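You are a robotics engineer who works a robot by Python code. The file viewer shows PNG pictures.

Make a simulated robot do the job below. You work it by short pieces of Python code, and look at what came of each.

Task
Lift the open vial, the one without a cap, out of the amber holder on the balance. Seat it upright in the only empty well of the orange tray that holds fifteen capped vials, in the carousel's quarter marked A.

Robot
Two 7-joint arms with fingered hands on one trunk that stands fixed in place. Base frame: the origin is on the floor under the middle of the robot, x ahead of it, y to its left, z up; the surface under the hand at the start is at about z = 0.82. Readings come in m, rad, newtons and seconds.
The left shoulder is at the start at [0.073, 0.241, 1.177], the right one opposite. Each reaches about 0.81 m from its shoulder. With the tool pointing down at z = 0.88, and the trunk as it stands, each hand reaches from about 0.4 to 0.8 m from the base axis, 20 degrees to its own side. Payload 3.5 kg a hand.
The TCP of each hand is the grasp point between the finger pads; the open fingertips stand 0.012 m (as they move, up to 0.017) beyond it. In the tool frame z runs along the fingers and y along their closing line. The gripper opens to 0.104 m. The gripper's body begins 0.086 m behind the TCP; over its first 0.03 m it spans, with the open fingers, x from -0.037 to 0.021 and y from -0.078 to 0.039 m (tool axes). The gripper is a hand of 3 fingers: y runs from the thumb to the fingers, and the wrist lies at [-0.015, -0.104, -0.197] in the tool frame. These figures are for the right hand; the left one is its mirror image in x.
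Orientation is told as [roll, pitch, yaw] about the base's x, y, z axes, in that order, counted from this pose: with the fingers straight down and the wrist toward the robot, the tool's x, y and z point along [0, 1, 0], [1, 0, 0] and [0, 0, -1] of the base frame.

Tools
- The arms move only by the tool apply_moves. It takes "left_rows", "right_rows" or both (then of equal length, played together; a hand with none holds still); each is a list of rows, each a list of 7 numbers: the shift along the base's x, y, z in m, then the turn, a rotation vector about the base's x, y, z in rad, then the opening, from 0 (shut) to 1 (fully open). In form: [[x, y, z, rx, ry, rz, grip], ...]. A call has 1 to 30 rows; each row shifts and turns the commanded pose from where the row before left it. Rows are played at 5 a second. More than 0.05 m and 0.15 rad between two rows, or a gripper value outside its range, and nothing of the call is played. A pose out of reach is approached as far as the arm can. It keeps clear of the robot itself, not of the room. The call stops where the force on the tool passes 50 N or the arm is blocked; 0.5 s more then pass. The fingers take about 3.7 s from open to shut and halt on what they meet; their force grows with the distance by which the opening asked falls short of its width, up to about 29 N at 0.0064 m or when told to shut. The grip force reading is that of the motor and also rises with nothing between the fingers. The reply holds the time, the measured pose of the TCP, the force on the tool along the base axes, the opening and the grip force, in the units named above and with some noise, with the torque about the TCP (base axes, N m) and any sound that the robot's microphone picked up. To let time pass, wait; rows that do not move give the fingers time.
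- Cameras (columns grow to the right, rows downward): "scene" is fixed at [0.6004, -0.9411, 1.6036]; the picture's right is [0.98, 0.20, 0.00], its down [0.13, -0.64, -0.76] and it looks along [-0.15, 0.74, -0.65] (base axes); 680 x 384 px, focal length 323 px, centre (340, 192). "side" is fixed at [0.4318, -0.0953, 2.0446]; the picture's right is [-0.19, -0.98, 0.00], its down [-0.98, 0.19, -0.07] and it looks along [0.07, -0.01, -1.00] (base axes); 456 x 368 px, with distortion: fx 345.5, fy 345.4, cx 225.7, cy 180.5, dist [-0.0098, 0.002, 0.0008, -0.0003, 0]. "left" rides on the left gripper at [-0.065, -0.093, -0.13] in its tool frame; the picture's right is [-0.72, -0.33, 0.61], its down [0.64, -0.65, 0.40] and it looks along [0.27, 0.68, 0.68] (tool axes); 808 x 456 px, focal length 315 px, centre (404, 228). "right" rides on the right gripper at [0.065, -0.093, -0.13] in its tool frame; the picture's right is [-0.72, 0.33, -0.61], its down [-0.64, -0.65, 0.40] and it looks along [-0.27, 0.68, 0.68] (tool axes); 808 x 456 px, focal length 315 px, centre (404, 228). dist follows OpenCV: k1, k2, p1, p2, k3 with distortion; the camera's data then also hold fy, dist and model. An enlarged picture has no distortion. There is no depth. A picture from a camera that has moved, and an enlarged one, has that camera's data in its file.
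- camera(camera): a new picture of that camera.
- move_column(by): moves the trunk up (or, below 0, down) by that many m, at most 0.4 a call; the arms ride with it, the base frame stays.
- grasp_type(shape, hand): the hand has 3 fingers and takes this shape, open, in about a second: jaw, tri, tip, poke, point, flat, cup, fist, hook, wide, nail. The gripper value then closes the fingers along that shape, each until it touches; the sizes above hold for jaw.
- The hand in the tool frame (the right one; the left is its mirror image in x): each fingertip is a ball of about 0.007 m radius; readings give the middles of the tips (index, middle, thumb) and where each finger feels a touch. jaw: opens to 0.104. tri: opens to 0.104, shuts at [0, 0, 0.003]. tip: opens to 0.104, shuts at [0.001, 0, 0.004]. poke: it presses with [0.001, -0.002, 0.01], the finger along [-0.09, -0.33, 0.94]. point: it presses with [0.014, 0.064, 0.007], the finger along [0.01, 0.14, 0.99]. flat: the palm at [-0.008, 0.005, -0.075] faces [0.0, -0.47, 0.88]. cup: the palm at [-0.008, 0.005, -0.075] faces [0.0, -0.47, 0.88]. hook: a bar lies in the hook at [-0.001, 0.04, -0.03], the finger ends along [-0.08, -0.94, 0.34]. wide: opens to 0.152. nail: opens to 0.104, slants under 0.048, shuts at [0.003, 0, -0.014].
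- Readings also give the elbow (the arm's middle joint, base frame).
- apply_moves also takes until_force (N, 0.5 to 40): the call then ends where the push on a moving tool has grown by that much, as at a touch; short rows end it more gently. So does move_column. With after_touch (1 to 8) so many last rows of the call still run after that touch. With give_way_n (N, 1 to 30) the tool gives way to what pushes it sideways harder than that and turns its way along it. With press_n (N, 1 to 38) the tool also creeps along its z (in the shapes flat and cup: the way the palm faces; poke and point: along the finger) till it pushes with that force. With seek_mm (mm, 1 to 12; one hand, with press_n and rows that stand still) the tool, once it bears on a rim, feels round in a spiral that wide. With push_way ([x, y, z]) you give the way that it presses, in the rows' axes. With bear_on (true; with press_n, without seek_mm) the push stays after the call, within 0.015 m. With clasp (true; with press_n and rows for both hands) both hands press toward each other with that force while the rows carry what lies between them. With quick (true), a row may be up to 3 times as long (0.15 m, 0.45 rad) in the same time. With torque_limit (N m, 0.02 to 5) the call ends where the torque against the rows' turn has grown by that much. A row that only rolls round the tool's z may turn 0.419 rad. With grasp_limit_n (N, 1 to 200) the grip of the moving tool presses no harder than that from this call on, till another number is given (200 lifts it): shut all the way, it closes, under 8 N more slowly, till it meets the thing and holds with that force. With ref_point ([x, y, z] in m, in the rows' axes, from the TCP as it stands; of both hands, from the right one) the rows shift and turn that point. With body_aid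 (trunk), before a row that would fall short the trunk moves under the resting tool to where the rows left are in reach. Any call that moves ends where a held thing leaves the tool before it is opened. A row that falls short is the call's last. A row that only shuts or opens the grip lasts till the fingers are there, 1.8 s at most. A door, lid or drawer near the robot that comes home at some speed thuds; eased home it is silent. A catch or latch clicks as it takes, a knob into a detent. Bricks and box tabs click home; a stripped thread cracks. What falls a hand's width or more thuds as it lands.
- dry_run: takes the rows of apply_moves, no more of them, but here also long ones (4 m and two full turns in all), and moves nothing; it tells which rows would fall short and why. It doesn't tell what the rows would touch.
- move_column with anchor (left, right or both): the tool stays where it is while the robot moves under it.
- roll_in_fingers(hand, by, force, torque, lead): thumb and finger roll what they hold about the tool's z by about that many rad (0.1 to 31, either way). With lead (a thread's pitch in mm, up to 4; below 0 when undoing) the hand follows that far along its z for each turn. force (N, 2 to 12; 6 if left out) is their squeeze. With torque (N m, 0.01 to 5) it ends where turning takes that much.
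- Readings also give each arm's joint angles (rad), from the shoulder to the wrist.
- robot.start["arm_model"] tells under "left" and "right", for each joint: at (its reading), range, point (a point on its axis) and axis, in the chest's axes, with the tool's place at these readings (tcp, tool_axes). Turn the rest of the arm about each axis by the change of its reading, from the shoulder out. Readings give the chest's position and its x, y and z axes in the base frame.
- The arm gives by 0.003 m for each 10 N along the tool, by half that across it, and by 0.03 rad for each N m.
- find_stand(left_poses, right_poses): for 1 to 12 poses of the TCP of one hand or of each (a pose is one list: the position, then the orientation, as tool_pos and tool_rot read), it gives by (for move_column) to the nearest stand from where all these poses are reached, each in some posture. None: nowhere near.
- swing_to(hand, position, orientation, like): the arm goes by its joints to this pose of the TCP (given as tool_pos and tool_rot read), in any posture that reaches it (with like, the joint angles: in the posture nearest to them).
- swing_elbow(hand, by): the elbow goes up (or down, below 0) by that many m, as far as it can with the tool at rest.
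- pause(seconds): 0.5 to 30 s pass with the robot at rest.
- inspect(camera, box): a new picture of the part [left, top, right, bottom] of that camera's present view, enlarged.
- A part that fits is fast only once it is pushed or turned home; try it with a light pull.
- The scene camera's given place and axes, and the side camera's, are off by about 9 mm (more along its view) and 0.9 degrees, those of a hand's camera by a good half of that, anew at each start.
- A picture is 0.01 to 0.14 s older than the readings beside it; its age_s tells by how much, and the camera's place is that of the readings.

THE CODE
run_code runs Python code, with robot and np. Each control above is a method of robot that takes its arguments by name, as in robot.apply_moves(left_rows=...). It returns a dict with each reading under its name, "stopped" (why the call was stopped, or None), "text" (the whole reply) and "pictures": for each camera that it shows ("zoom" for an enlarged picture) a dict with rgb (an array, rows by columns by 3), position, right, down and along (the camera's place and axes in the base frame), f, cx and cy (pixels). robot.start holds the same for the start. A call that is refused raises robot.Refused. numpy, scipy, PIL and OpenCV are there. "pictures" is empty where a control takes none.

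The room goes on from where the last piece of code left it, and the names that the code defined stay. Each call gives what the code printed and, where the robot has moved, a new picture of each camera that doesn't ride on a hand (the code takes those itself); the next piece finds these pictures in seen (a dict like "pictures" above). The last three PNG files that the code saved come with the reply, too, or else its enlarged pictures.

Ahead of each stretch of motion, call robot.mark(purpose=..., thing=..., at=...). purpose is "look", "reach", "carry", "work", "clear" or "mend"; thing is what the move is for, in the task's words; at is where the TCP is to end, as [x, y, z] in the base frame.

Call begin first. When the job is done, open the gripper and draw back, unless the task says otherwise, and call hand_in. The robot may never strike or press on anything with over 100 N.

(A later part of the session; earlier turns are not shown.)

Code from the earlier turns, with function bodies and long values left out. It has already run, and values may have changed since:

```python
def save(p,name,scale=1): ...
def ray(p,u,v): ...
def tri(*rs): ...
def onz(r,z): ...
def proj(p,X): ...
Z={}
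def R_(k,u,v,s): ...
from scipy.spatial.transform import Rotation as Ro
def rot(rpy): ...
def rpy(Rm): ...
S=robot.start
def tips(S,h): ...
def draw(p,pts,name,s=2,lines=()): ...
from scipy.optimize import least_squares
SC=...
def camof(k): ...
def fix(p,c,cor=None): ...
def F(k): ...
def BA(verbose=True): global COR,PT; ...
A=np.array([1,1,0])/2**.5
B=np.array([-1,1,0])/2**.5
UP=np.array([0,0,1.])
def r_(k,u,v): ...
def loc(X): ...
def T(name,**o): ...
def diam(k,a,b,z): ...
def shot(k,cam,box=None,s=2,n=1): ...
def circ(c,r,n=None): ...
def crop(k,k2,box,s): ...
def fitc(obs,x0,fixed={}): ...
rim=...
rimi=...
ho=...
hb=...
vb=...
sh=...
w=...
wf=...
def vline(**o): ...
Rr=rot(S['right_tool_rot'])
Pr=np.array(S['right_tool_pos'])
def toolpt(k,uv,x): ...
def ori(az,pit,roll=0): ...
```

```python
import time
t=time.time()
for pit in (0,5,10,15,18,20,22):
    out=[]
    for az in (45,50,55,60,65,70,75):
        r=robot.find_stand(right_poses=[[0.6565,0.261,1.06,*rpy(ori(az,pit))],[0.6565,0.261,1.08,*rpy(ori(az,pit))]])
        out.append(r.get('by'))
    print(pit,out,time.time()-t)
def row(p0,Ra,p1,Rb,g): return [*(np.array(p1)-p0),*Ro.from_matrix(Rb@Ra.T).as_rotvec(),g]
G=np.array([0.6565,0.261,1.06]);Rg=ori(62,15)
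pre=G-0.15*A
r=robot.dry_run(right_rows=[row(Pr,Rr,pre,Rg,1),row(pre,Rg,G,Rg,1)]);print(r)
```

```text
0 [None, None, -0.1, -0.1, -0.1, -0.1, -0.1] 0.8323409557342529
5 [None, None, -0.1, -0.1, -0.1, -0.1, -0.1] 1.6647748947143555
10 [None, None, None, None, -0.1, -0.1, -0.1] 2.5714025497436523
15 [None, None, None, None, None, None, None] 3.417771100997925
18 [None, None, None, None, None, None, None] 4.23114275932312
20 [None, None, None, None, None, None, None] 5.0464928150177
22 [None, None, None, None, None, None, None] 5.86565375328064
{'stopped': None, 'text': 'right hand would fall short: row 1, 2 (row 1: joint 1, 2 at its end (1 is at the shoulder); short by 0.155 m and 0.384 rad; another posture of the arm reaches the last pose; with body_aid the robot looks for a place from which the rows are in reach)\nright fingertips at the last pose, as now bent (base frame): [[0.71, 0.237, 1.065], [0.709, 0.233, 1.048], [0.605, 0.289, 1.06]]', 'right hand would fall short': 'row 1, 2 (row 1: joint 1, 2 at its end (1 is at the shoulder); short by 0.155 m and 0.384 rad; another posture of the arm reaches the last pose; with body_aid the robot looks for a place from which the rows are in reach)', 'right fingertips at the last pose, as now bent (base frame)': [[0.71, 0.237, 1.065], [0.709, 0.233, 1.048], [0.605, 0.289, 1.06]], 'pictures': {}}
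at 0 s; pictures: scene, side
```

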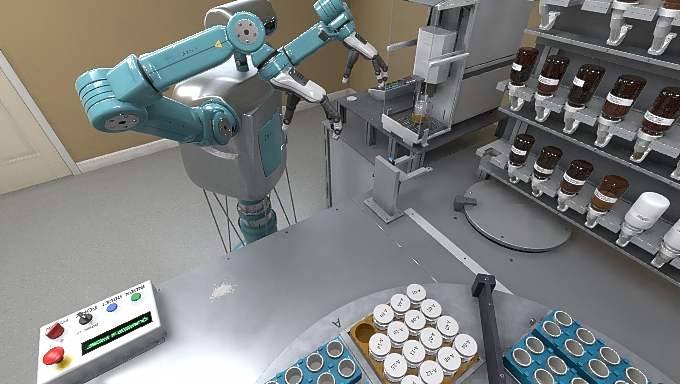

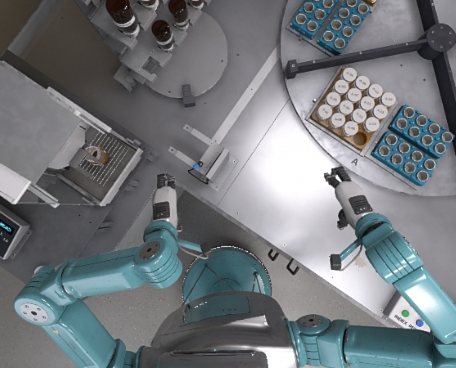

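```python
AM=S['arm_model']
def chest(S): return np.array(S['chest position']),np.array(S['chest axes']).T
def rv(a,t):
    K=np.array([[0,-a[2],a[1]],[a[2],0,-a[0]],[-a[1],a[0],0]]);return np.eye(3)+np.sin(t)*K+(1-np.cos(t))*K@K
for h in AM:
    AM[h]['ax']=np.array(AM[h]['axis'])/np.linalg.norm(AM[h]['axis'],axis=1)[:,None];AM[h]['pt']=np.array(AM[h]['point'])
def fk(h,q,ch):
    m=AM[h];Rm=ch[1].copy();t=ch[0].copy();pts=[]
    for i in range(7):
        p=m['pt'][i];pts.append(Rm@p+t)
        Q=rv(m['ax'][i],q[i]-m['at'][i]);t=t+Rm@(p-Q@p);Rm=Rm@Q
    return Rm@np.array(m['tcp'])+t,Rm@np.array(m['tool_axes']).T,np.array(pts)
ch0=chest(S)
print(fk('right',S['right_joint angles'],ch0))
def ik(h,P,Rt,ch,q0,marg=0.0,w=1e-3):
    lo,hi=np.array(AM[h]['range']).T;lo=lo+marg;hi=hi-marg;q0=np.clip(q0,lo+1e-4,hi-1e-4)
    def res(q):
        p,Rm,_=fk(h,q,ch);return np.r_[p-P,0.2*Ro.from_matrix(Rm@Rt.T).as_rotvec(),w*(q-q0)]
    o=least_squares(res,q0,bounds=(lo,hi),max_nfev=60);return o.x,np.linalg.norm(o.fun[:6])
rng=np.random.default_rng(0)
lo,hi=np.array(AM['right']['range']).T
for i in range(14):
    q,e=ik('right',G,Rg,ch0,rng.uniform(lo,hi),w=2e-4);print(np.round(q,2),round(e,4),fk('right',q,ch0)[2][3])
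```

```text
(array([ 0.3998, -0.3369,  1.2629]), array([[-0.0017,  1.    ,  0.0004],
       [ 1.    ,  0.0018,  0.0013],
       [ 0.0012,  0.0004, -1.    ]]), array([[ 0.0738, -0.1732,  1.1778],
       [ 0.0738, -0.2402,  1.1778],
       [ 0.0639, -0.3138,  1.2296],
       [ 0.0643, -0.4785,  1.3648],
       [ 0.142 , -0.4512,  1.4093],
       [ 0.2953, -0.3525,  1.4601],
       [ 0.3284, -0.3524,  1.4163]]))
[ 1.26 -0.4  -1.09  0.83  2.86  0.73 -0.62] 0.0036 [ 0.32   -0.0989  1.0719]
[ 1.77 -0.4  -2.07  0.84  0.31 -0.72 -3.  ] 0.0037 [ 0.342  -0.0991  1.1785]
[ 1.53 -0.4   2.57  0.03 -1.01 -0.51 -0.23] 0.1374 [ 0.3482 -0.1367  1.1018]
[-1.15  2.57  1.23  1.92  0.32 -0.51  3.  ] 0.2517 [ 0.3344 -0.3817  1.24  ]
[ 1.72 -0.4  -1.97  0.81 -2.86  0.73  0.03] 0.0 [ 0.3414 -0.0985  1.1667]
[-1.15  2.57  1.17  1.93  0.07 -0.5  -3.  ] 0.2523 [ 0.3345 -0.3823  1.2383]
[ 1.72 -0.4  -1.97  0.81 -2.86  0.73  0.03] 0.0 [ 0.3414 -0.0985  1.1667]
[ 1.72 -0.4  -1.97  0.81 -2.86  0.73  0.03] 0.0 [ 0.3414 -0.0985  1.1668]
[ 1.72 -0.4  -1.97  0.81 -2.86  0.73  0.03] 0.0 [ 0.3414 -0.0985  1.1667]
[ 1.26 -0.4  -1.09  0.83  2.86  0.73 -0.62] 0.0036 [ 0.32   -0.0989  1.0719]
[ 1.72 -0.4  -1.97  0.81 -2.86  0.73  0.03] 0.0 [ 0.3414 -0.0985  1.1667]
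[ 2.97  2.57  2.56  2.46  2.58  0.36 -0.9 ] 0.4277 [ 0.0133 -0.3912  0.9222]
[-1.15  2.57  1.22  1.92 -2.86  0.51 -0.09] 0.2516 [ 0.3344 -0.3818  1.2397]
[ 1.44 -0.37 -1.41  0.81 -0.07 -0.76  2.75] 0.0 [ 0.3355 -0.1053  1.1061]
at 0 s; pictures: none, as the robot has not moved
```

```python
def ikm(h,P,Rt,ch,q0):
    lo,hi=np.array(AM[h]['range']).T
    def res(q):
        p,Rm,_=fk(h,q,ch);m=np.minimum(q-lo,hi-q)
        return np.r_[p-P,0.2*Ro.from_matrix(Rm@Rt.T).as_rotvec(),1e-3*np.exp(-m/0.15),1e-5*(q-q0)]
    o=least_squares(res,q0,max_nfev=80);return o.x,np.linalg.norm(o.fun[:6])
qa=np.array([1.44,-0.37,-1.41,0.81,-0.07,-0.76,2.75])
def chg(dx,dz,pitch): return ch0[0]+[dx,0,dz],Ro.from_rotvec([0,pitch,0]).as_matrix()
for nm,ch in [('now',ch0),('bow',chg(0.05,-0.05,0.29)),('bow2',chg(0.09,-0.1,0.4))]:
  for az in (55,62,68):
    for pit in (10,20,27):
        q,e=ikm('right',G+[0,0,.02],ori(az,pit),ch,qa);print(nm,az,pit,np.round(q,2),round(e,4))
for az,pit in [(62,20),(68,20),(68,25)]:
    Rg=ori(az,pit)
    print(az,pit,robot.dry_run(right_rows=[row(Pr,Rr,G+[0,0,.02],Rg,1)])['text'].split('\n')[0])
```

```text
now 55 10 [ 1.42 -0.44 -1.37  0.76 -0.22 -0.87  2.89] 0.0001
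now 55 20 [ 1.59 -0.45 -1.55  0.73  0.19 -0.92  2.75] 0.0001
now 55 27 [ 1.66 -0.5  -1.57  0.64  0.4  -0.93  2.58] 0.0002
now 62 10 [ 1.4  -0.36 -1.34  0.84 -0.19 -0.74  2.82] 0.0
now 62 20 [ 1.59 -0.37 -1.54  0.81  0.22 -0.8   2.69] 0.0
now 62 27 [ 1.67 -0.41 -1.57  0.74  0.44 -0.83  2.51] 0.0001
now 68 10 [ 1.41 -0.31 -1.34  0.86 -0.13 -0.62  2.75] 0.0
now 68 20 [ 1.6  -0.31 -1.54  0.84  0.28 -0.68  2.62] 0.0
now 68 27 [ 1.67 -0.35 -1.57  0.77  0.51 -0.72  2.42] 0.0
bow 55 10 [ 1.63 -0.35 -1.38  1.12 -0.09 -1.15  2.81] 0.0
bow 55 20 [ 1.83 -0.36 -1.51  1.07  0.27 -1.18  2.75] 0.0
bow 55 27 [ 1.94 -0.39 -1.56  1.    0.49 -1.18  2.65] 0.0
bow 62 10 [ 1.61 -0.28 -1.35  1.18 -0.06 -1.02  2.74] 0.0
bow 62 20 [ 1.82 -0.28 -1.49  1.14  0.29 -1.06  2.68] 0.0
bow 62 27 [ 1.94 -0.31 -1.56  1.08  0.51 -1.06  2.59] 0.0
bow 68 10 [ 1.61 -0.22 -1.33  1.21 -0.01 -0.89  2.69] 0.0
bow 68 20 [ 1.82 -0.23 -1.49  1.17  0.33 -0.94  2.62] 0.0
bow 68 27 [ 1.94 -0.26 -1.56  1.11  0.55 -0.95  2.52] 0.0
bow2 55 10 [ 1.87 -0.33 -1.38  1.29  0.04 -1.33  2.8 ] 0.0
bow2 55 20 [ 2.08 -0.34 -1.48  1.23  0.39 -1.33  2.76] 0.0
bow2 55 27 [ 2.22 -0.37 -1.55  1.15  0.63 -1.3   2.7 ] 0.0
bow2 62 10 [ 1.84 -0.26 -1.34  1.36  0.06 -1.2   2.73] 0.0
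bow2 62 20 [ 2.06 -0.26 -1.46  1.3   0.4  -1.21  2.69] 0.0
bow2 62 27 [ 2.2  -0.29 -1.54  1.22  0.64 -1.19  2.64] 0.0
bow2 68 10 [ 1.83 -0.2  -1.33  1.39  0.11 -1.07  2.68] 0.0
bow2 68 20 [ 2.05 -0.2  -1.45  1.33  0.43 -1.09  2.64] 0.0
bow2 68 27 [ 2.19 -0.23 -1.54  1.26  0.66 -1.07  2.57] 0.0
62 20 right hand would fall short: row 1 (row 1: joint 2 at its end (1 is at the shoulder); short by 0.309 m and 0.593 rad; another posture of the arm reaches the last pose; with body_aid the robot looks for a place from which the rows are in reach)
68 20 right hand would fall short: row 1 (row 1: joint 2 at its end (1 is at the shoulder); short by 0.301 m and 0.559 rad; another posture of the arm reaches the last pose; with body_aid the robot looks for a place from which the rows are in reach)
68 25 right hand would fall short: row 1 (row 1: joint 2 at its end (1 is at the shoulder); short by 0.312 m and 0.541 rad; another posture of the arm reaches the last pose; with body_aid the robot looks for a place from which the rows are in reach)
at 0 s; pictures: scene, side
```

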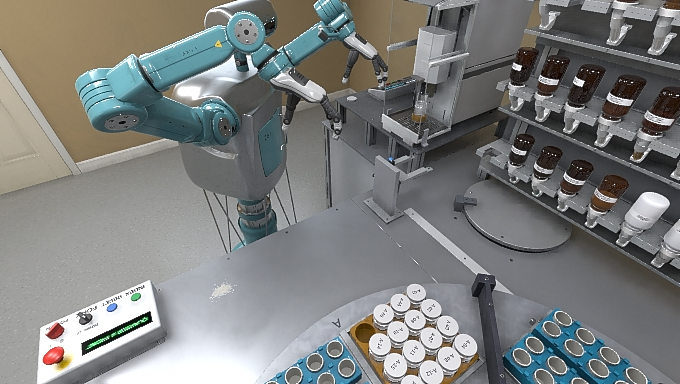

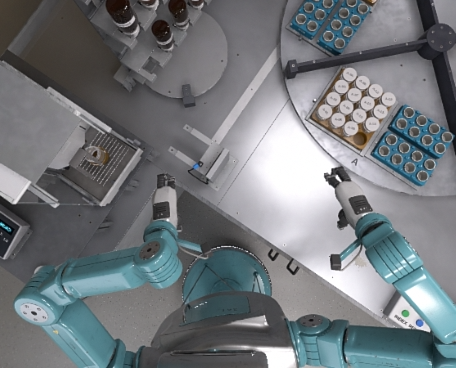

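```python
from scipy.spatial.transform import Slerp
Rg=ori(64,20);G=np.array([0.6565,0.261,1.060])
pre=G-0.15*A+0.012*B+[0,0,0.025]
qg,e=ikm('right',G,Rg,ch0,qa);qp,e=ikm('right',pre,Rg,ch0,qg);print(qg,qp,e,pre)
q0=np.array(S['right_joint angles'])
path=[]
for s in np.linspace(0,1,13):
    p,Rm,pts=fk('right',q0+(qp-q0)*s,ch0);path.append((p,Rm));print(round(s,2),p,Rm[:,2],pts[3],pts[5])
Pl=np.array(S['left_tool_pos']);Rl=rot(S['left_tool_rot'])
def rows_of(path,g=1): return [row(*path[i],*path[i+1],g) for i in range(len(path)-1)]
path[0]=(Pr,Rr)
rr=rows_of(path+[(G,Rg),(G+[0,0,.02],Rg)])
lr=[[-0.1/6,0.34/6,0,0,0,0,1]]*6+[[0,0,0,0,0,0,1]]*(len(rr)-6)
print(robot.dry_run(right_rows=rr,left_rows=lr)['text'])
for via in [((0.45,-0.3,1.1),ori(0,30)),((0.5,-0.3,1.1),ori(30,20)),((0.5,-0.2,1.15),ori(45,20)),((0.42,-0.35,1.05),ori(20,10))]:
    rr=rows_of([(Pr,Rr),(np.array(via[0]),via[1]),(pre,Rg),(G,Rg),(G+[0,0,.02],Rg)])
    lr=[[-0.1,0.34,0,0,0,0,1]]+[[0,0,0,0,0,0,1]]*(len(rr)-1)
    print(robot.dry_run(right_rows=rr,left_rows=lr)['text'])
```

```text
[ 1.5419 -0.3561 -1.5309  0.8039  0.1738 -0.7461  2.6813] [ 1.2596  0.0488 -1.2593  1.8082  0.0043 -1.3124  2.4561] 8.252852641353715e-08 [0.5419 0.1634 1.085 ]
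0.0 [ 0.3998 -0.3369  1.2629] [ 0.0004  0.0013 -1.    ] [ 0.0643 -0.4785  1.3648] [ 0.2953 -0.3525  1.4601]
0.08 [ 0.42   -0.3907  1.2348] [ 0.0571  0.1453 -0.9877] [ 0.0643 -0.5092  1.3169] [ 0.3036 -0.4119  1.4247]
0.17 [ 0.4418 -0.4281  1.1925] [ 0.1115  0.2704 -0.9563] [ 0.0726 -0.5302  1.2655] [ 0.3179 -0.4543  1.3769]
0.25 [ 0.4671 -0.4447  1.1416] [ 0.1593  0.3734 -0.9139] [ 0.0894 -0.5407  1.2133] [ 0.339  -0.4761  1.3223]
0.33 [ 0.4965 -0.4386  1.0887] [ 0.1989  0.4546 -0.8682] [ 0.114  -0.5402  1.1635] [ 0.3661 -0.4756  1.2667]
0.42 [ 0.5285 -0.4098  1.0404] [ 0.2316  0.5165 -0.8244] [ 0.145  -0.5287  1.1186] [ 0.3963 -0.4526  1.2157]
0.5 [ 0.5608 -0.3601  1.0021] [ 0.2608  0.563  -0.7843] [ 0.1805 -0.5067  1.081 ] [ 0.4259 -0.4089  1.1737]
0.58 [ 0.5898 -0.2926  0.9779] [ 0.2909  0.5993 -0.7458] [ 0.2181 -0.4752  1.0524] [ 0.45   -0.3477  1.1436]
0.67 [ 0.6116 -0.2114  0.9701] [ 0.3254  0.6317 -0.7036] [ 0.2552 -0.4354  1.0336] [ 0.4641 -0.2737  1.1263]
0.75 [ 0.622  -0.1205  0.9791] [ 0.3642  0.6673 -0.6497] [ 0.2891 -0.3889  1.025 ] [ 0.4641 -0.1924  1.1204]
0.83 [ 0.6164 -0.0245  1.0037] [ 0.4015  0.7129 -0.575 ] [ 0.3173 -0.3375  1.0259] [ 0.4477 -0.1097  1.1233]
0.92 [0.5909 0.0719 1.0406] [ 0.4239  0.7725 -0.4729] [ 0.3377 -0.283   1.0353] [ 0.414  -0.0312  1.1308]
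1.0 [0.5419 0.1634 1.085 ] [ 0.4119  0.8446 -0.342 ] [ 0.3488 -0.2276  1.0512] [0.3646 0.0379 1.1383]
right hand would fall short: row 10, 11, 12, 13, 14 (row 10: joint 1, 2 at its end (1 is at the shoulder); short by 0.057 m and 0.07 rad; another posture of the arm reaches the last pose; with body_aid the robot looks for a place from which the rows are in reach)
left fingertips at the last pose, as now bent (base frame): [[0.42, 0.364, 1.231], [0.421, 0.381, 1.23], [0.303, 0.369, 1.232]]
right fingertips at the last pose, as now bent (base frame): [[0.711, 0.239, 1.084], [0.709, 0.234, 1.068], [0.604, 0.288, 1.079]]
right hand would fall short: row 1, 2, 3, 4 (row 1: joint 4 at its end (1 is at the shoulder); short by 0.089 m and 0.925 rad; another posture of the arm reaches the last pose; with body_aid the robot looks for a place from which the rows are in reach)
left fingertips at the last pose, as now bent (base frame): [[0.42, 0.363, 1.231], [0.421, 0.38, 1.23], [0.303, 0.369, 1.232]]
right fingertips at the last pose, as now bent (base frame): [[0.711, 0.239, 1.085], [0.709, 0.234, 1.068], [0.604, 0.287, 1.079]]
right hand would fall short: row 1, 2 (row 1: joint 4 at its end (1 is at the shoulder); short by 0.053 m and 0.419 rad; another posture of the arm reaches the last pose; with body_aid the robot looks for a place from which the rows are in reach)
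left fingertips at the last pose, as now bent (base frame): [[0.42, 0.363, 1.231], [0.421, 0.38, 1.23], [0.303, 0.369, 1.232]]
right fingertips at the last pose, as now bent (base frame): [[0.711, 0.239, 1.085], [0.709, 0.234, 1.068], [0.604, 0.287, 1.079]]
right hand would fall short: row 1, 2, 3, 4 (row 1: joint 4 at its end (1 is at the shoulder); short by 0.034 m and 0.244 rad; another posture of the arm reaches the last pose; with body_aid the robot looks for a place from which the rows are in reach)
left fingertips at the last pose, as now bent (base frame): [[0.42, 0.363, 1.231], [0.421, 0.38, 1.23], [0.303, 0.369, 1.232]]
right fingertips at the last pose, as now bent (base frame): [[0.711, 0.239, 1.085], [0.709, 0.234, 1.068], [0.604, 0.287, 1.079]]
right hand would fall short: row 1, 2, 3 (row 1: joint 4 at its end (1 is at the shoulder); short by 0.115 m and 0.96 rad; another posture of the arm reaches the last pose; with body_aid the robot looks for a place from which the rows are in reach)
left fingertips at the last pose, as now bent (base frame): [[0.42, 0.363, 1.231], [0.421, 0.38, 1.23], [0.303, 0.369, 1.232]]
right fingertips at the last pose, as now bent (base frame): [[0.711, 0.239, 1.085], [0.709, 0.234, 1.068], [0.604, 0.287, 1.079]]
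at 0 s; pictures: scene, side
```

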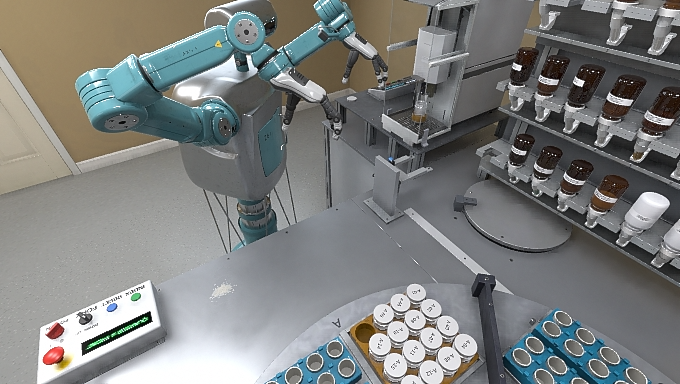

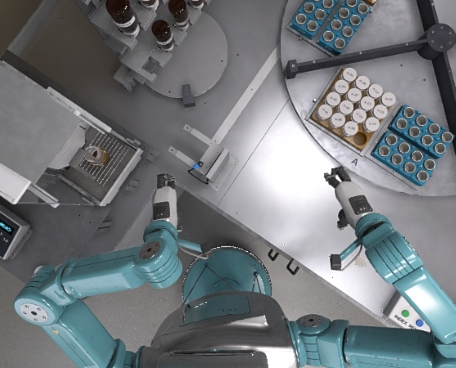

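```python
def bez(Ps,s):
    Ps=[np.array(p,float) for p in Ps]
    while len(Ps)>1: Ps=[(1-s)*a+s*b for a,b in zip(Ps,Ps[1:])]
    return Ps[0]
def rbez(Rs,s):
    Rs=list(Rs)
    while len(Rs)>1: Rs=[Ro.from_rotvec(s*Ro.from_matrix(b@a.T).as_rotvec()).as_matrix()@a for a,b in zip(Rs,Rs[1:])]
    return Rs[0]
good=[];t=time.time()
for it in range(150):
    C=np.array([rng.uniform(.42,.7),rng.uniform(-.55,-.15),rng.uniform(1.02,1.3)])
    o=(rng.uniform(0,85),rng.uniform(-10,80),rng.uniform(-30,30))
    path=[(bez([Pr,C,pre],s),rbez([Rr,ori(*o),Rg],s)) for s in np.linspace(0,1,21)]
    rr=rows_of(path+[(G,Rg),(G+[0,0,.02],Rg)])
    lr=[[-0.01,0.034,0,0,0,0,1]]*10+[[0,0,0,0,0,0,1]]*(len(rr)-10)
    r=robot.dry_run(right_rows=rr,left_rows=lr)
    tx=r['text'].split('\n')[0]
    ln=np.linalg.norm(np.array(rr)[:20,:3],axis=1).sum();an=np.linalg.norm(np.array(rr)[:20,3:6],axis=1).sum()
    if 'right hand would fall short' not in r: good.append((ln,an,C,o));print('OK',round(ln,3),round(an,2),C,np.round(o))
    elif it<25: print(C,np.round(o),tx[28:170])
    if time.time()-t>100: break
print(it)
```

```text
[ 0.6692 -0.2211  1.1544] [20. 62. 25.]  row 12, 13, 14, 15, 16, 17, 18, 19, 20, 21, 22 (row 12: joint 2 at its end (1 is at the shoulder); short by 0.009 m and 0.017 rad; another po
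[ 0.4945 -0.3344  1.144 ] [79. -6. 14.]  row 16, 17, 18, 19, 20, 21, 22 (row 16: joint 2, 5 at its end (1 is at the shoulder); short by 0.042 m and 0.035 rad; another posture of the 
[ 0.592  -0.5387  1.2214] [ 1. 58.  1.]  row 17, 18, 19, 20, 21, 22 (row 17: joint 1, 2 at its end (1 is at the shoulder); short by 0.011 m and 0.017 rad; another posture of the arm 
[ 0.6801 -0.5236  1.2556] [ 6. 21. -4.]  row 17, 18, 19, 20, 21, 22 (row 17: joint 1, 2, 7 at its end (1 is at the shoulder); short by 0.011 m and 0.0 rad; another posture of the arm
[ 0.6905 -0.3251  1.0925] [ 21.  70. -16.]  row 16, 17, 18, 19, 20, 21, 22 (row 16: joint 1, 2 at its end (1 is at the shoulder); short by 0.034 m and 0.07 rad; another posture of the a
[ 0.4549 -0.4347  1.1841] [47. 63.  4.]  row 18, 19, 20, 21, 22 (row 18: joint 1, 2 at its end (1 is at the shoulder); short by 0.055 m and 0.07 rad; another posture of the arm reach
[ 0.5008 -0.3848  1.2491] [53. 76. -8.]  row 17, 18, 19, 20, 21, 22 (row 17: joint 1, 2 at its end (1 is at the shoulder); short by 0.012 m and 0.017 rad; another posture of the arm 
[ 0.5747 -0.3124  1.2575] [12. 27. 25.]  row 16, 17, 18, 19, 20, 21, 22 (row 16: joint 1, 2, 7 at its end (1 is at the shoulder); short by 0.041 m and 0.052 rad; another posture of t
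[ 0.4321 -0.2209  1.1363] [71. -9. -8.]  row 10, 11, 12, 13 (row 10: joint 4 at its end (1 is at the shoulder); short by 0.018 m and 0.052 rad; another posture of the arm reaches the
[ 0.442  -0.289   1.0967] [ 60.  75. -22.]  row 17, 18, 19, 20, 21, 22 (row 17: joint 1, 2 at its end (1 is at the shoulder); short by 0.027 m and 0.052 rad; another posture of the arm 
[ 0.6621 -0.5262  1.1266] [37. 34. 29.]  row 17, 18, 19, 20, 21, 22 (row 17: joint 1, 7 at its end (1 is at the shoulder); short by 0.01 m and 0.017 rad; another posture of the arm r
[ 0.6372 -0.4265  1.0956] [73. 69.  1.]  row 18, 19, 20, 21, 22 (row 18: joint 1, 2 at its end (1 is at the shoulder); short by 0.049 m and 0.07 rad; another posture of the arm reach
[ 0.5164 -0.152   1.1085] [16. 69. 19.]  row 11, 12, 13, 14, 15, 16, 17, 18, 19, 20, 21, 22 (row 11: joint 2 at its end (1 is at the shoulder); short by 0.018 m and 0.035 rad; anothe
[ 0.607  -0.1666  1.2792] [ 64.  67. -15.]  row 15, 16, 17, 18, 19, 20, 21, 22 (row 15: joint 2 at its end (1 is at the shoulder); short by 0.016 m and 0.035 rad; another posture of the
[ 0.4595 -0.282   1.2201] [14. 26. 25.]  row 14, 15, 16, 17, 18, 19, 20, 21, 22 (row 14: joint 1, 7 at its end (1 is at the shoulder); short by 0.013 m and 0.017 rad; another posture
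[ 0.5772 -0.3187  1.0744] [ 45.  37. -25.]  row 17, 18, 19, 20, 21, 22 (row 17: joint 1, 2 at its end (1 is at the shoulder); short by 0.033 m and 0.035 rad; another posture of the arm 
[ 0.6949 -0.3214  1.0218] [66. 78.  5.]  row 16, 17, 18, 19, 20, 21, 22 (row 16: joint 1, 2 at its end (1 is at the shoulder); short by 0.015 m and 0.035 rad; another posture of the 
[ 0.5095 -0.475   1.2083] [17. 42.  6.]  row 17, 18, 19, 20, 21, 22 (row 17: joint 2, 7 at its end (1 is at the shoulder); short by 0.018 m and 0.017 rad; another posture of the arm 
[ 0.6895 -0.5211  1.16  ] [63.  6. -7.]  row 17, 18, 19, 20, 21, 22 (row 17: joint 1, 7 at its end (1 is at the shoulder); short by 0.046 m and 0.017 rad; another posture of the arm 
[ 0.4376 -0.2596  1.0446] [34. 69. -2.]  row 15, 16, 17, 18, 19, 20, 21, 22 (row 15: joint 1, 2 at its end (1 is at the shoulder); short by 0.012 m and 0.017 rad; another posture of 
[ 0.6755 -0.2436  1.2763] [ 11.  -3. -26.]  row 15, 16, 17, 18, 19, 20, 21, 22 (row 15: joint 1, 2 at its end (1 is at the shoulder); short by 0.031 m and 0.052 rad; another posture of 
[ 0.6633 -0.2964  1.159 ] [ 14.  51. -11.]  row 15, 16, 17, 18, 19, 20, 21, 22 (row 15: joint 1, 2 at its end (1 is at the shoulder); short by 0.012 m and 0.017 rad; another posture of 
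[ 0.619  -0.3659  1.1621] [67. -2.  5.]  row 16, 17, 18, 19, 20, 21, 22 (row 16: joint 1, 7 at its end (1 is at the shoulder); short by 0.041 m and 0.017 rad; another posture of the 
[ 0.4752 -0.2267  1.1569] [84.  6. 28.]  row 16, 17, 18, 19, 20, 21, 22 (row 16: joint 1, 7 at its end (1 is at the shoulder); short by 0.006 m and 0.017 rad; another posture of the 
[ 0.6443 -0.3575  1.2478] [51. 49. 25.]  row 17, 18, 19, 20, 21, 22 (row 17: joint 1, 2 at its end (1 is at the shoulder); short by 0.032 m and 0.035 rad; another posture of the arm 
OK 0.627 1.65 [ 0.5392 -0.3913  1.0766] [ 80.  -1. -30.]
OK 0.663 1.56 [ 0.5603 -0.4767  1.1029] [ 49.   3. -29.]
OK 0.645 1.3 [ 0.4271 -0.4761  1.0877] [62. 37. -2.]
OK 0.613 1.57 [ 0.5129 -0.4517  1.2231] [ 40.   3. -25.]
OK 0.724 1.65 [ 0.5908 -0.5444  1.0513] [ 14.  22. -29.]
OK 0.608 1.39 [ 0.5263 -0.4193  1.1797] [56.  6. -2.]
OK 0.679 1.52 [ 0.5151 -0.5499  1.1551] [ 52.  -2. -15.]
OK 0.688 1.5 [ 0.5767 -0.5414  1.1775] [73. -3. -7.]
149
at 0 s; pictures: scene, side
```

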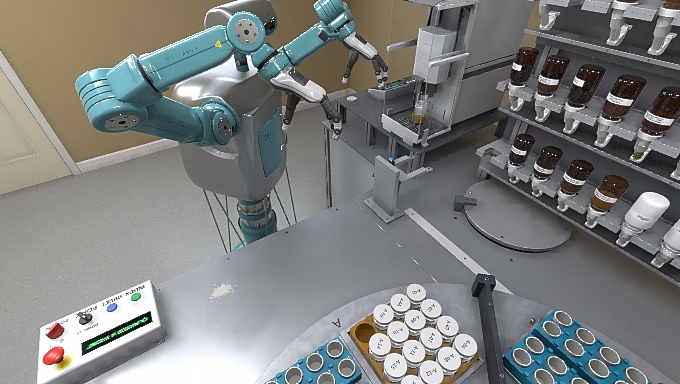

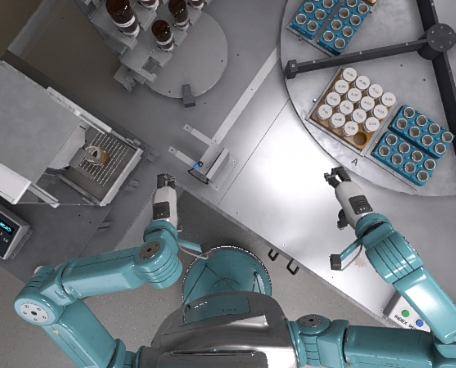

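```python
robot.mark(purpose='reach',thing='the open vial',at=[0.6565,0.261,1.06])
r=robot.grasp_type(shape='tip',hand='right');print(r['text']);S1=r
shot('sc_h1','scene',[262,60,372,145]);draw(F('sc_h1'),tips(S1,'right'),'a.png')
shot('si_h1','side',[305,160,405,280],3);draw(F('si_h1'),tips(S1,'right'),'b.png',3)
shot('R1','right');draw(F('R1'),tips(S1,'right'),'c.png')
```

```text
clock: 0.9
left_tool_pos: [0.4612, 0.0295, 1.2342]
left_tool_rot: [0.0, 0.0, 0.002]
left_force: [-0.3, 0.9, 0.1]
left_ft_torque: [0.0, -0.01, -0.02]
left_grip_width: 0.1039
left_grasp_force: 0.1
left_shape: jaw
left_fingertips: [[-0.0058, 0.0582, 0.0027], [0.0112, 0.0589, 0.0036], [-0.0003, -0.0587, 0.0017]]
left_joint angles: [2.25, 0.305, -1.323, 1.689, -1.658, 1.794, -1.78]
left_elbow: [0.3257, 0.3011, 1.3322]
right_tool_pos: [0.3993, -0.3362, 1.2622]
right_tool_rot: [-0.001, 0.0, 0.002]
right_force: [0.0, 0.0, 0.0]
right_ft_torque: [0.0, 0.0, -0.01]
right_grip_width: 0.103
right_grasp_force: 0.2
right_shape: tip
right_fingertips: [[0.0011, 0.0578, 0.0029], [-0.0093, -0.0038, -0.0432], [-0.0002, -0.0585, 0.0022]]
right_joint angles: [0.34, 2.192, 0.435, 1.939, 2.065, -1.293, 0.572]
right_elbow: [0.0631, -0.479, 1.3655]
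trunk travel left (down, up): [-0.274, 0.48]
chest position: [0.054, 0.0003, 1.1808]
chest axes: [[0.9888, 0.0, -0.1489], [0.0, 1.0, 0.0], [0.1489, 0.0, 0.9888]]
at 1 s; pictures: scene, side, a.png, b.png, c.png
```

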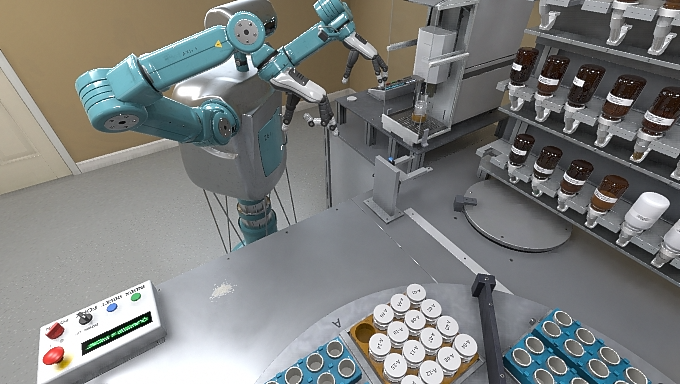

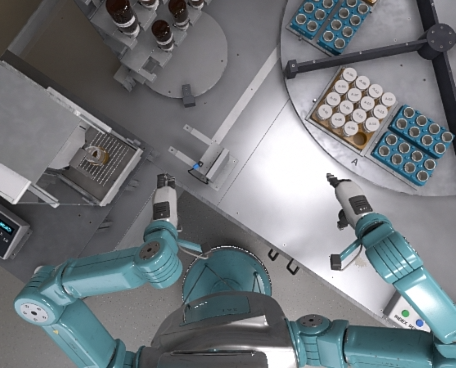

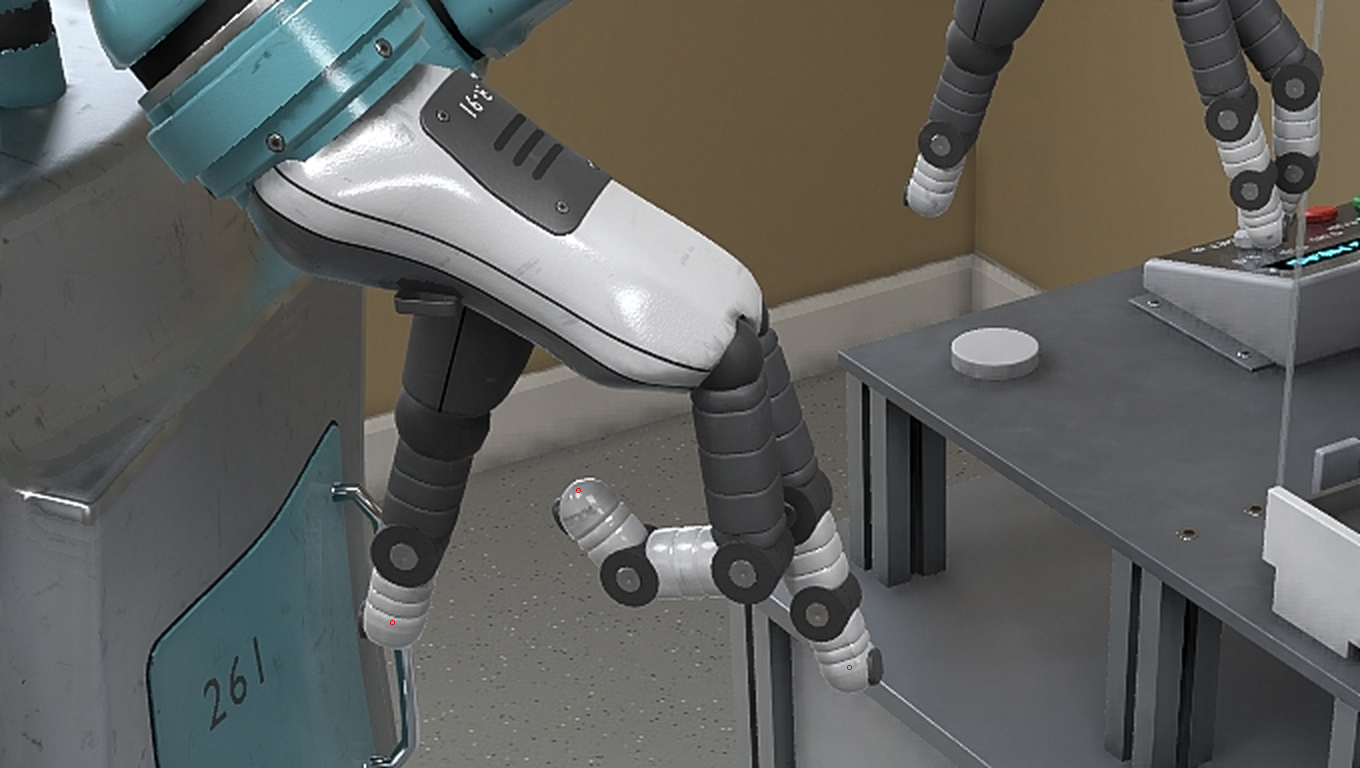

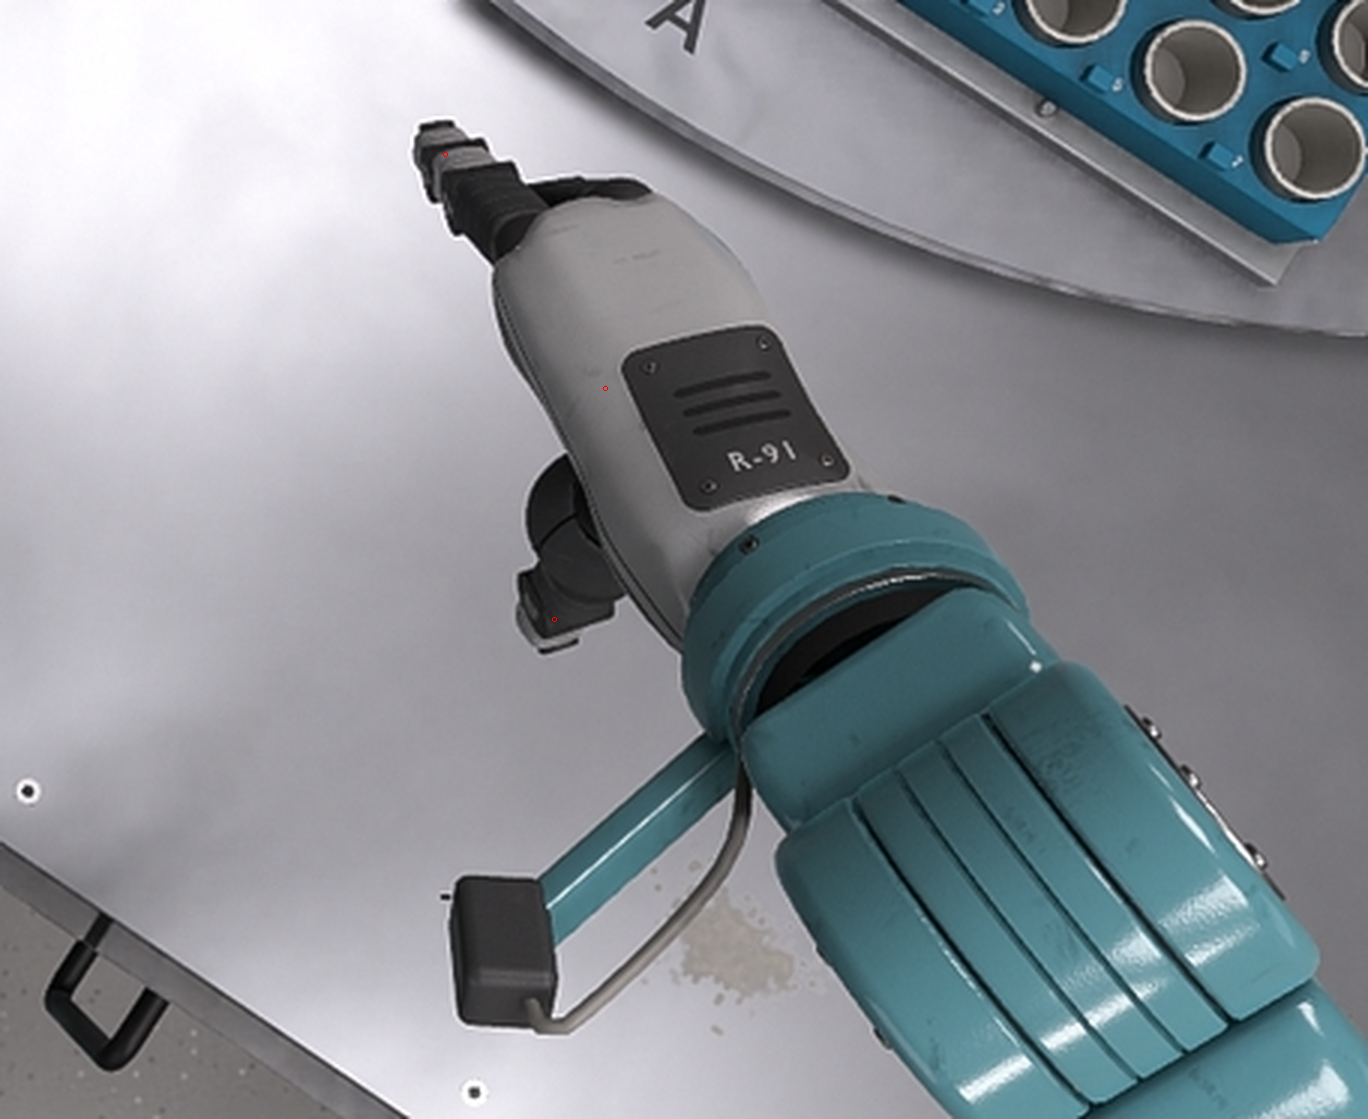

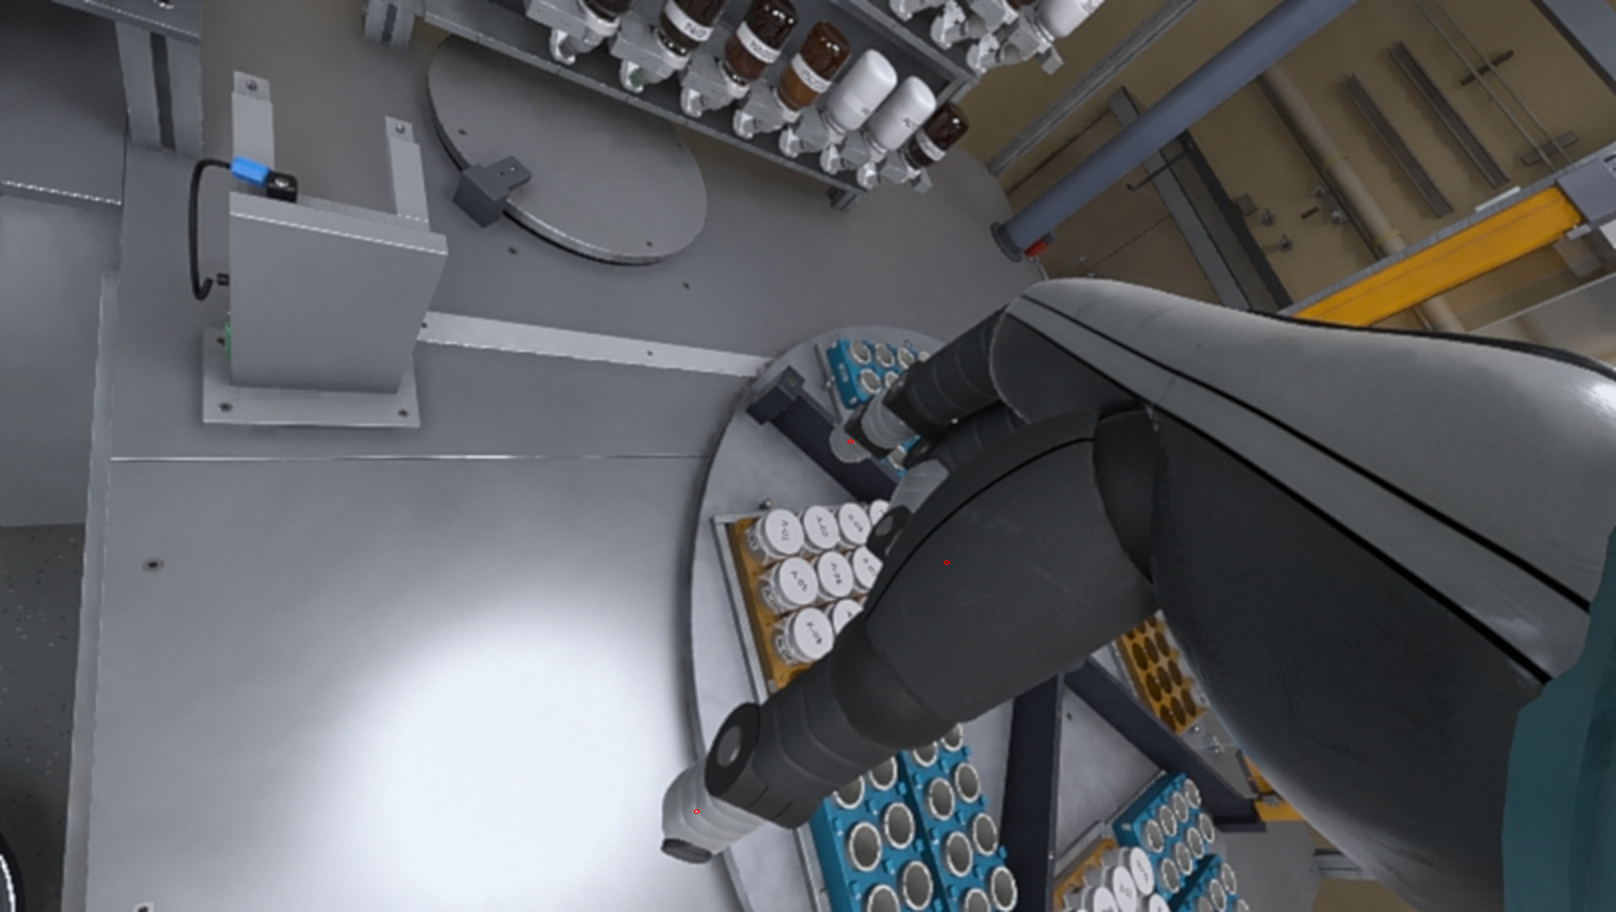

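```python
Rr=rot(S1['right_tool_rot']);Pr=np.array(S1['right_tool_pos'])
for n,uv,x in [('m dip',(629,579),-.019),('m pip',(743,573),-.023),('m mcp',(735,350),-.02),('i pip',(790,515),0.0),('i dip',(817,615),-.005),('t ip',(402,556),-.009),('t mcp',(442,415),0),('t base',(470,310),0)]:
    print(n,toolpt('sc_h1',uv,x))
def handpts(w):
    h=w/2+0.007;k=(0.058-h)/0.028
    caps=[('idx',[(0.001,h,0.0035),(0.002,0.052-0.016*k,-0.0155+0.001*k),(0.007,0.046-0.001*k,-0.04),(0.012,0.03,-0.085)],[.007,.008,.009,.012]),
    ('thb',[(0,-h,0.003),(0,-0.049+0.012*k,-0.0217),(0,-0.039+0.003*k,-0.053),(0,-0.027,-0.09)],[.0075,.009,.012,.018]),
    ('mid',[(-0.0093,-0.004,-0.043),(-0.011,0.012,-0.029),(-0.014,0.04,-0.034),(-0.016,0.034,-0.085)],[.007,.008,.0095,.012]),
    ('palm',[(-0.003,0.02,-0.095),(-0.012,-0.04,-0.12)],[.025,.028]),
    ('wr',[(-0.015,-0.055,-0.132),(-0.015,-0.104,-0.197)],[.038,.047]),
    ('cam',[(0.02,-0.07,-0.135),(0.068,-0.103,-0.14)],[.01,.025])]
    out=[]
    for n,P,rs in caps:
        for i in range(len(P)-1):
            for s in np.linspace(0,1,6): out.append((n+str(i),np.array(P[i])*(1-s)+np.array(P[i+1])*s,rs[i]*(1-s)+rs[i+1]*s))
    return out
def dbox(p,lo,hi): return np.linalg.norm(np.maximum(0,np.maximum(np.array(lo)-p,p-np.array(hi))))
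def dcyl(p,c,r,top): return np.hypot(max(0,np.linalg.norm(p[:2]-np.array(c))-r),max(0,p[2]-top))
W=np.array([0.5755,-0.5787,0])
def wl(p): d=p-W;return np.array([d@A,d@B,d[2]])
OB={'glassR':lambda p:dbox(loc(p),(-.088,-.095,.95),(.1,-.085,1.45)),'glassL':lambda p:dbox(loc(p),(-.088,.12,.95),(.1,.13,1.45)),
'fork':lambda p:dbox(loc(p),(-.084,-.008,1.163),(.02,.047,1.176)),'head':lambda p:dbox(loc(p),(-.01,-.04,1.15),(.1,.08,1.32)),'plate':lambda p:dbox(loc(p),(-.012,-.03,1.112),(.1,.07,1.2)),
'front':lambda p:dbox(loc(p),(-.09,-.095,.9),(.1,.125,1.009)),'post':lambda p:dbox(loc(p),(-.32,-.24,.8),(-.27,-.115,1.024)),
'c09':lambda p:dcyl(p,PT['c09'][:2],.0236,.92),'c14':lambda p:dcyl(p,PT['c14'][:2],.0236,.92),'tube':lambda p:min(dcyl(p,np.array([.5165,-.6384])-i*.046*A[:2]-j*.046*B[:2],.018,.9085) for i in range(4) for j in range(2)),
'tray':lambda p:dbox(wl(p),(-.029,-.18,.8),(.18,.032,.8845))}
def clear(P,Rm,w,lim=0.03):
    out={}
    for n,p,r in handpts(w):
        X=P+Rm@p
        for k,f in OB.items():
            d=f(X)-r
            if d<lim and d<out.get(k,(9,))[0]: out[k]=(round(float(d),4),n)
    return out
for az in (60,64,68):
  for pit in (20,25):
    print(az,pit,clear(G,ori(az,pit),.07),clear(G+[0,0,.02],ori(az,pit),.046))
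for s in np.linspace(0,1,7): print(s,clear(pre+(G-pre)*s,ori(64,22),.07))
for az in (-10,-5,0,5):
  for pit in (20,25):
    Rm=ori(az,pit);print(az,pit,clear(W+[0,0,.901]-Rm[:,2]*.0035,Rm,.046),'|',clear(W+[0,0,.901]-Rm[:,2]*.0035,Rm,.056,.006))
```

```text
m dip [-0.019   0.01   -0.0269]
m pip [-0.023   0.0389 -0.0335]
m mcp [-0.02    0.0386 -0.0861]
i pip [ 0.      0.0446 -0.037 ]
i dip [-0.005   0.0517 -0.0141]
t ip [-0.009  -0.05   -0.0216]
t mcp [-0.     -0.0391 -0.0548]
t base [ 0.     -0.0293 -0.0813]
60 20 {'glassR': (0.0173, 'palm0'), 'fork': (0.0282, 'cam0')} {'plate': (0.0155, 'idx1'), 'glassR': (0.0173, 'palm0'), 'fork': (0.0293, 'cam0')}
60 25 {'glassR': (0.0181, 'palm0'), 'plate': (0.0267, 'idx2'), 'fork': (0.0215, 'cam0')} {'plate': (0.0136, 'idx1'), 'glassR': (0.0181, 'palm0'), 'fork': (0.0217, 'palm0')}
64 20 {'glassR': (0.0117, 'palm0'), 'fork': (0.0291, 'cam0')} {'plate': (0.016, 'idx1'), 'glassR': (0.0117, 'palm0')}
64 25 {'glassR': (0.0126, 'palm0'), 'plate': (0.0264, 'idx2'), 'fork': (0.0214, 'cam0')} {'plate': (0.0142, 'idx1'), 'glassR': (0.0126, 'palm0'), 'fork': (0.0223, 'palm0')}
68 20 {'glassR': (0.0063, 'palm0'), 'plate': (0.03, 'idx2')} {'plate': (0.0164, 'idx1'), 'glassR': (0.0063, 'palm0')}
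68 25 {'glassR': (0.0075, 'palm0'), 'plate': (0.0261, 'idx2'), 'fork': (0.0228, 'cam0')} {'plate': (0.0146, 'idx1'), 'glassR': (0.0075, 'palm0'), 'fork': (0.0238, 'palm0')}
0.0 {}
0.16666666666666666 {}
0.3333333333333333 {}
0.5 {'glassR': (0.0281, 'idx1')}
0.6666666666666666 {'glassR': (0.0244, 'mid2')}
0.8333333333333333 {'glassR': (0.0159, 'mid2')}
1.0 {'glassR': (0.012, 'palm0'), 'plate': (0.0286, 'idx2'), 'fork': (0.0259, 'cam0')}
-10 20 {'c14': (0.0096, 'idx0'), 'tray': (0.0092, 'thb0'), 'tube': (0.0023, 'mid2'), 'c09': (-0.0002, 'thb0')} | {'c09': (-0.0018, 'thb0'), 'tube': (0.0023, 'mid2')}
-10 25 {'c14': (0.0095, 'idx0'), 'tray': (0.0092, 'thb0'), 'tube': (0.0023, 'mid2'), 'c09': (-0.0003, 'thb0')} | {'c09': (-0.0018, 'thb0'), 'tube': (0.0023, 'mid2')}
-5 20 {'c14': (0.007, 'idx0'), 'tray': (0.0092, 'thb0'), 'tube': (-0.0019, 'mid2'), 'c09': (0.0022, 'thb0')} | {'c09': (0.0012, 'thb0'), 'tube': (-0.0019, 'mid2')}
-5 25 {'c14': (0.0069, 'idx0'), 'tray': (0.0092, 'thb0'), 'tube': (-0.0018, 'mid2'), 'c09': (0.0022, 'thb0')} | {'c09': (0.0012, 'thb0'), 'tube': (-0.0018, 'mid2')}
0 20 {'c14': (0.0044, 'idx0'), 'tray': (0.0092, 'thb0'), 'tube': (-0.0064, 'mid2'), 'c09': (0.0048, 'thb0')} | {'c14': (0.004, 'idx0'), 'c09': (0.0043, 'thb0'), 'tube': (-0.0064, 'mid2')}
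0 25 {'c14': (0.0043, 'idx0'), 'tray': (0.0092, 'thb0'), 'tube': (-0.0051, 'mid2'), 'c09': (0.0048, 'thb0')} | {'c14': (0.0039, 'idx0'), 'c09': (0.0042, 'thb0'), 'tube': (-0.0051, 'mid2')}
5 20 {'c14': (0.0018, 'idx0'), 'tray': (0.0092, 'thb0'), 'tube': (-0.0105, 'mid2'), 'c09': (0.0074, 'thb0')} | {'c14': (0.0009, 'idx0'), 'tube': (-0.0105, 'mid2')}
5 25 {'c14': (0.0017, 'idx0'), 'tray': (0.0092, 'thb0'), 'tube': (-0.0069, 'mid2'), 'c09': (0.0074, 'thb0')} | {'c14': (0.0008, 'idx0'), 'tube': (-0.0069, 'mid2')}
at 1 s; pictures: none, as the robot has not moved
```

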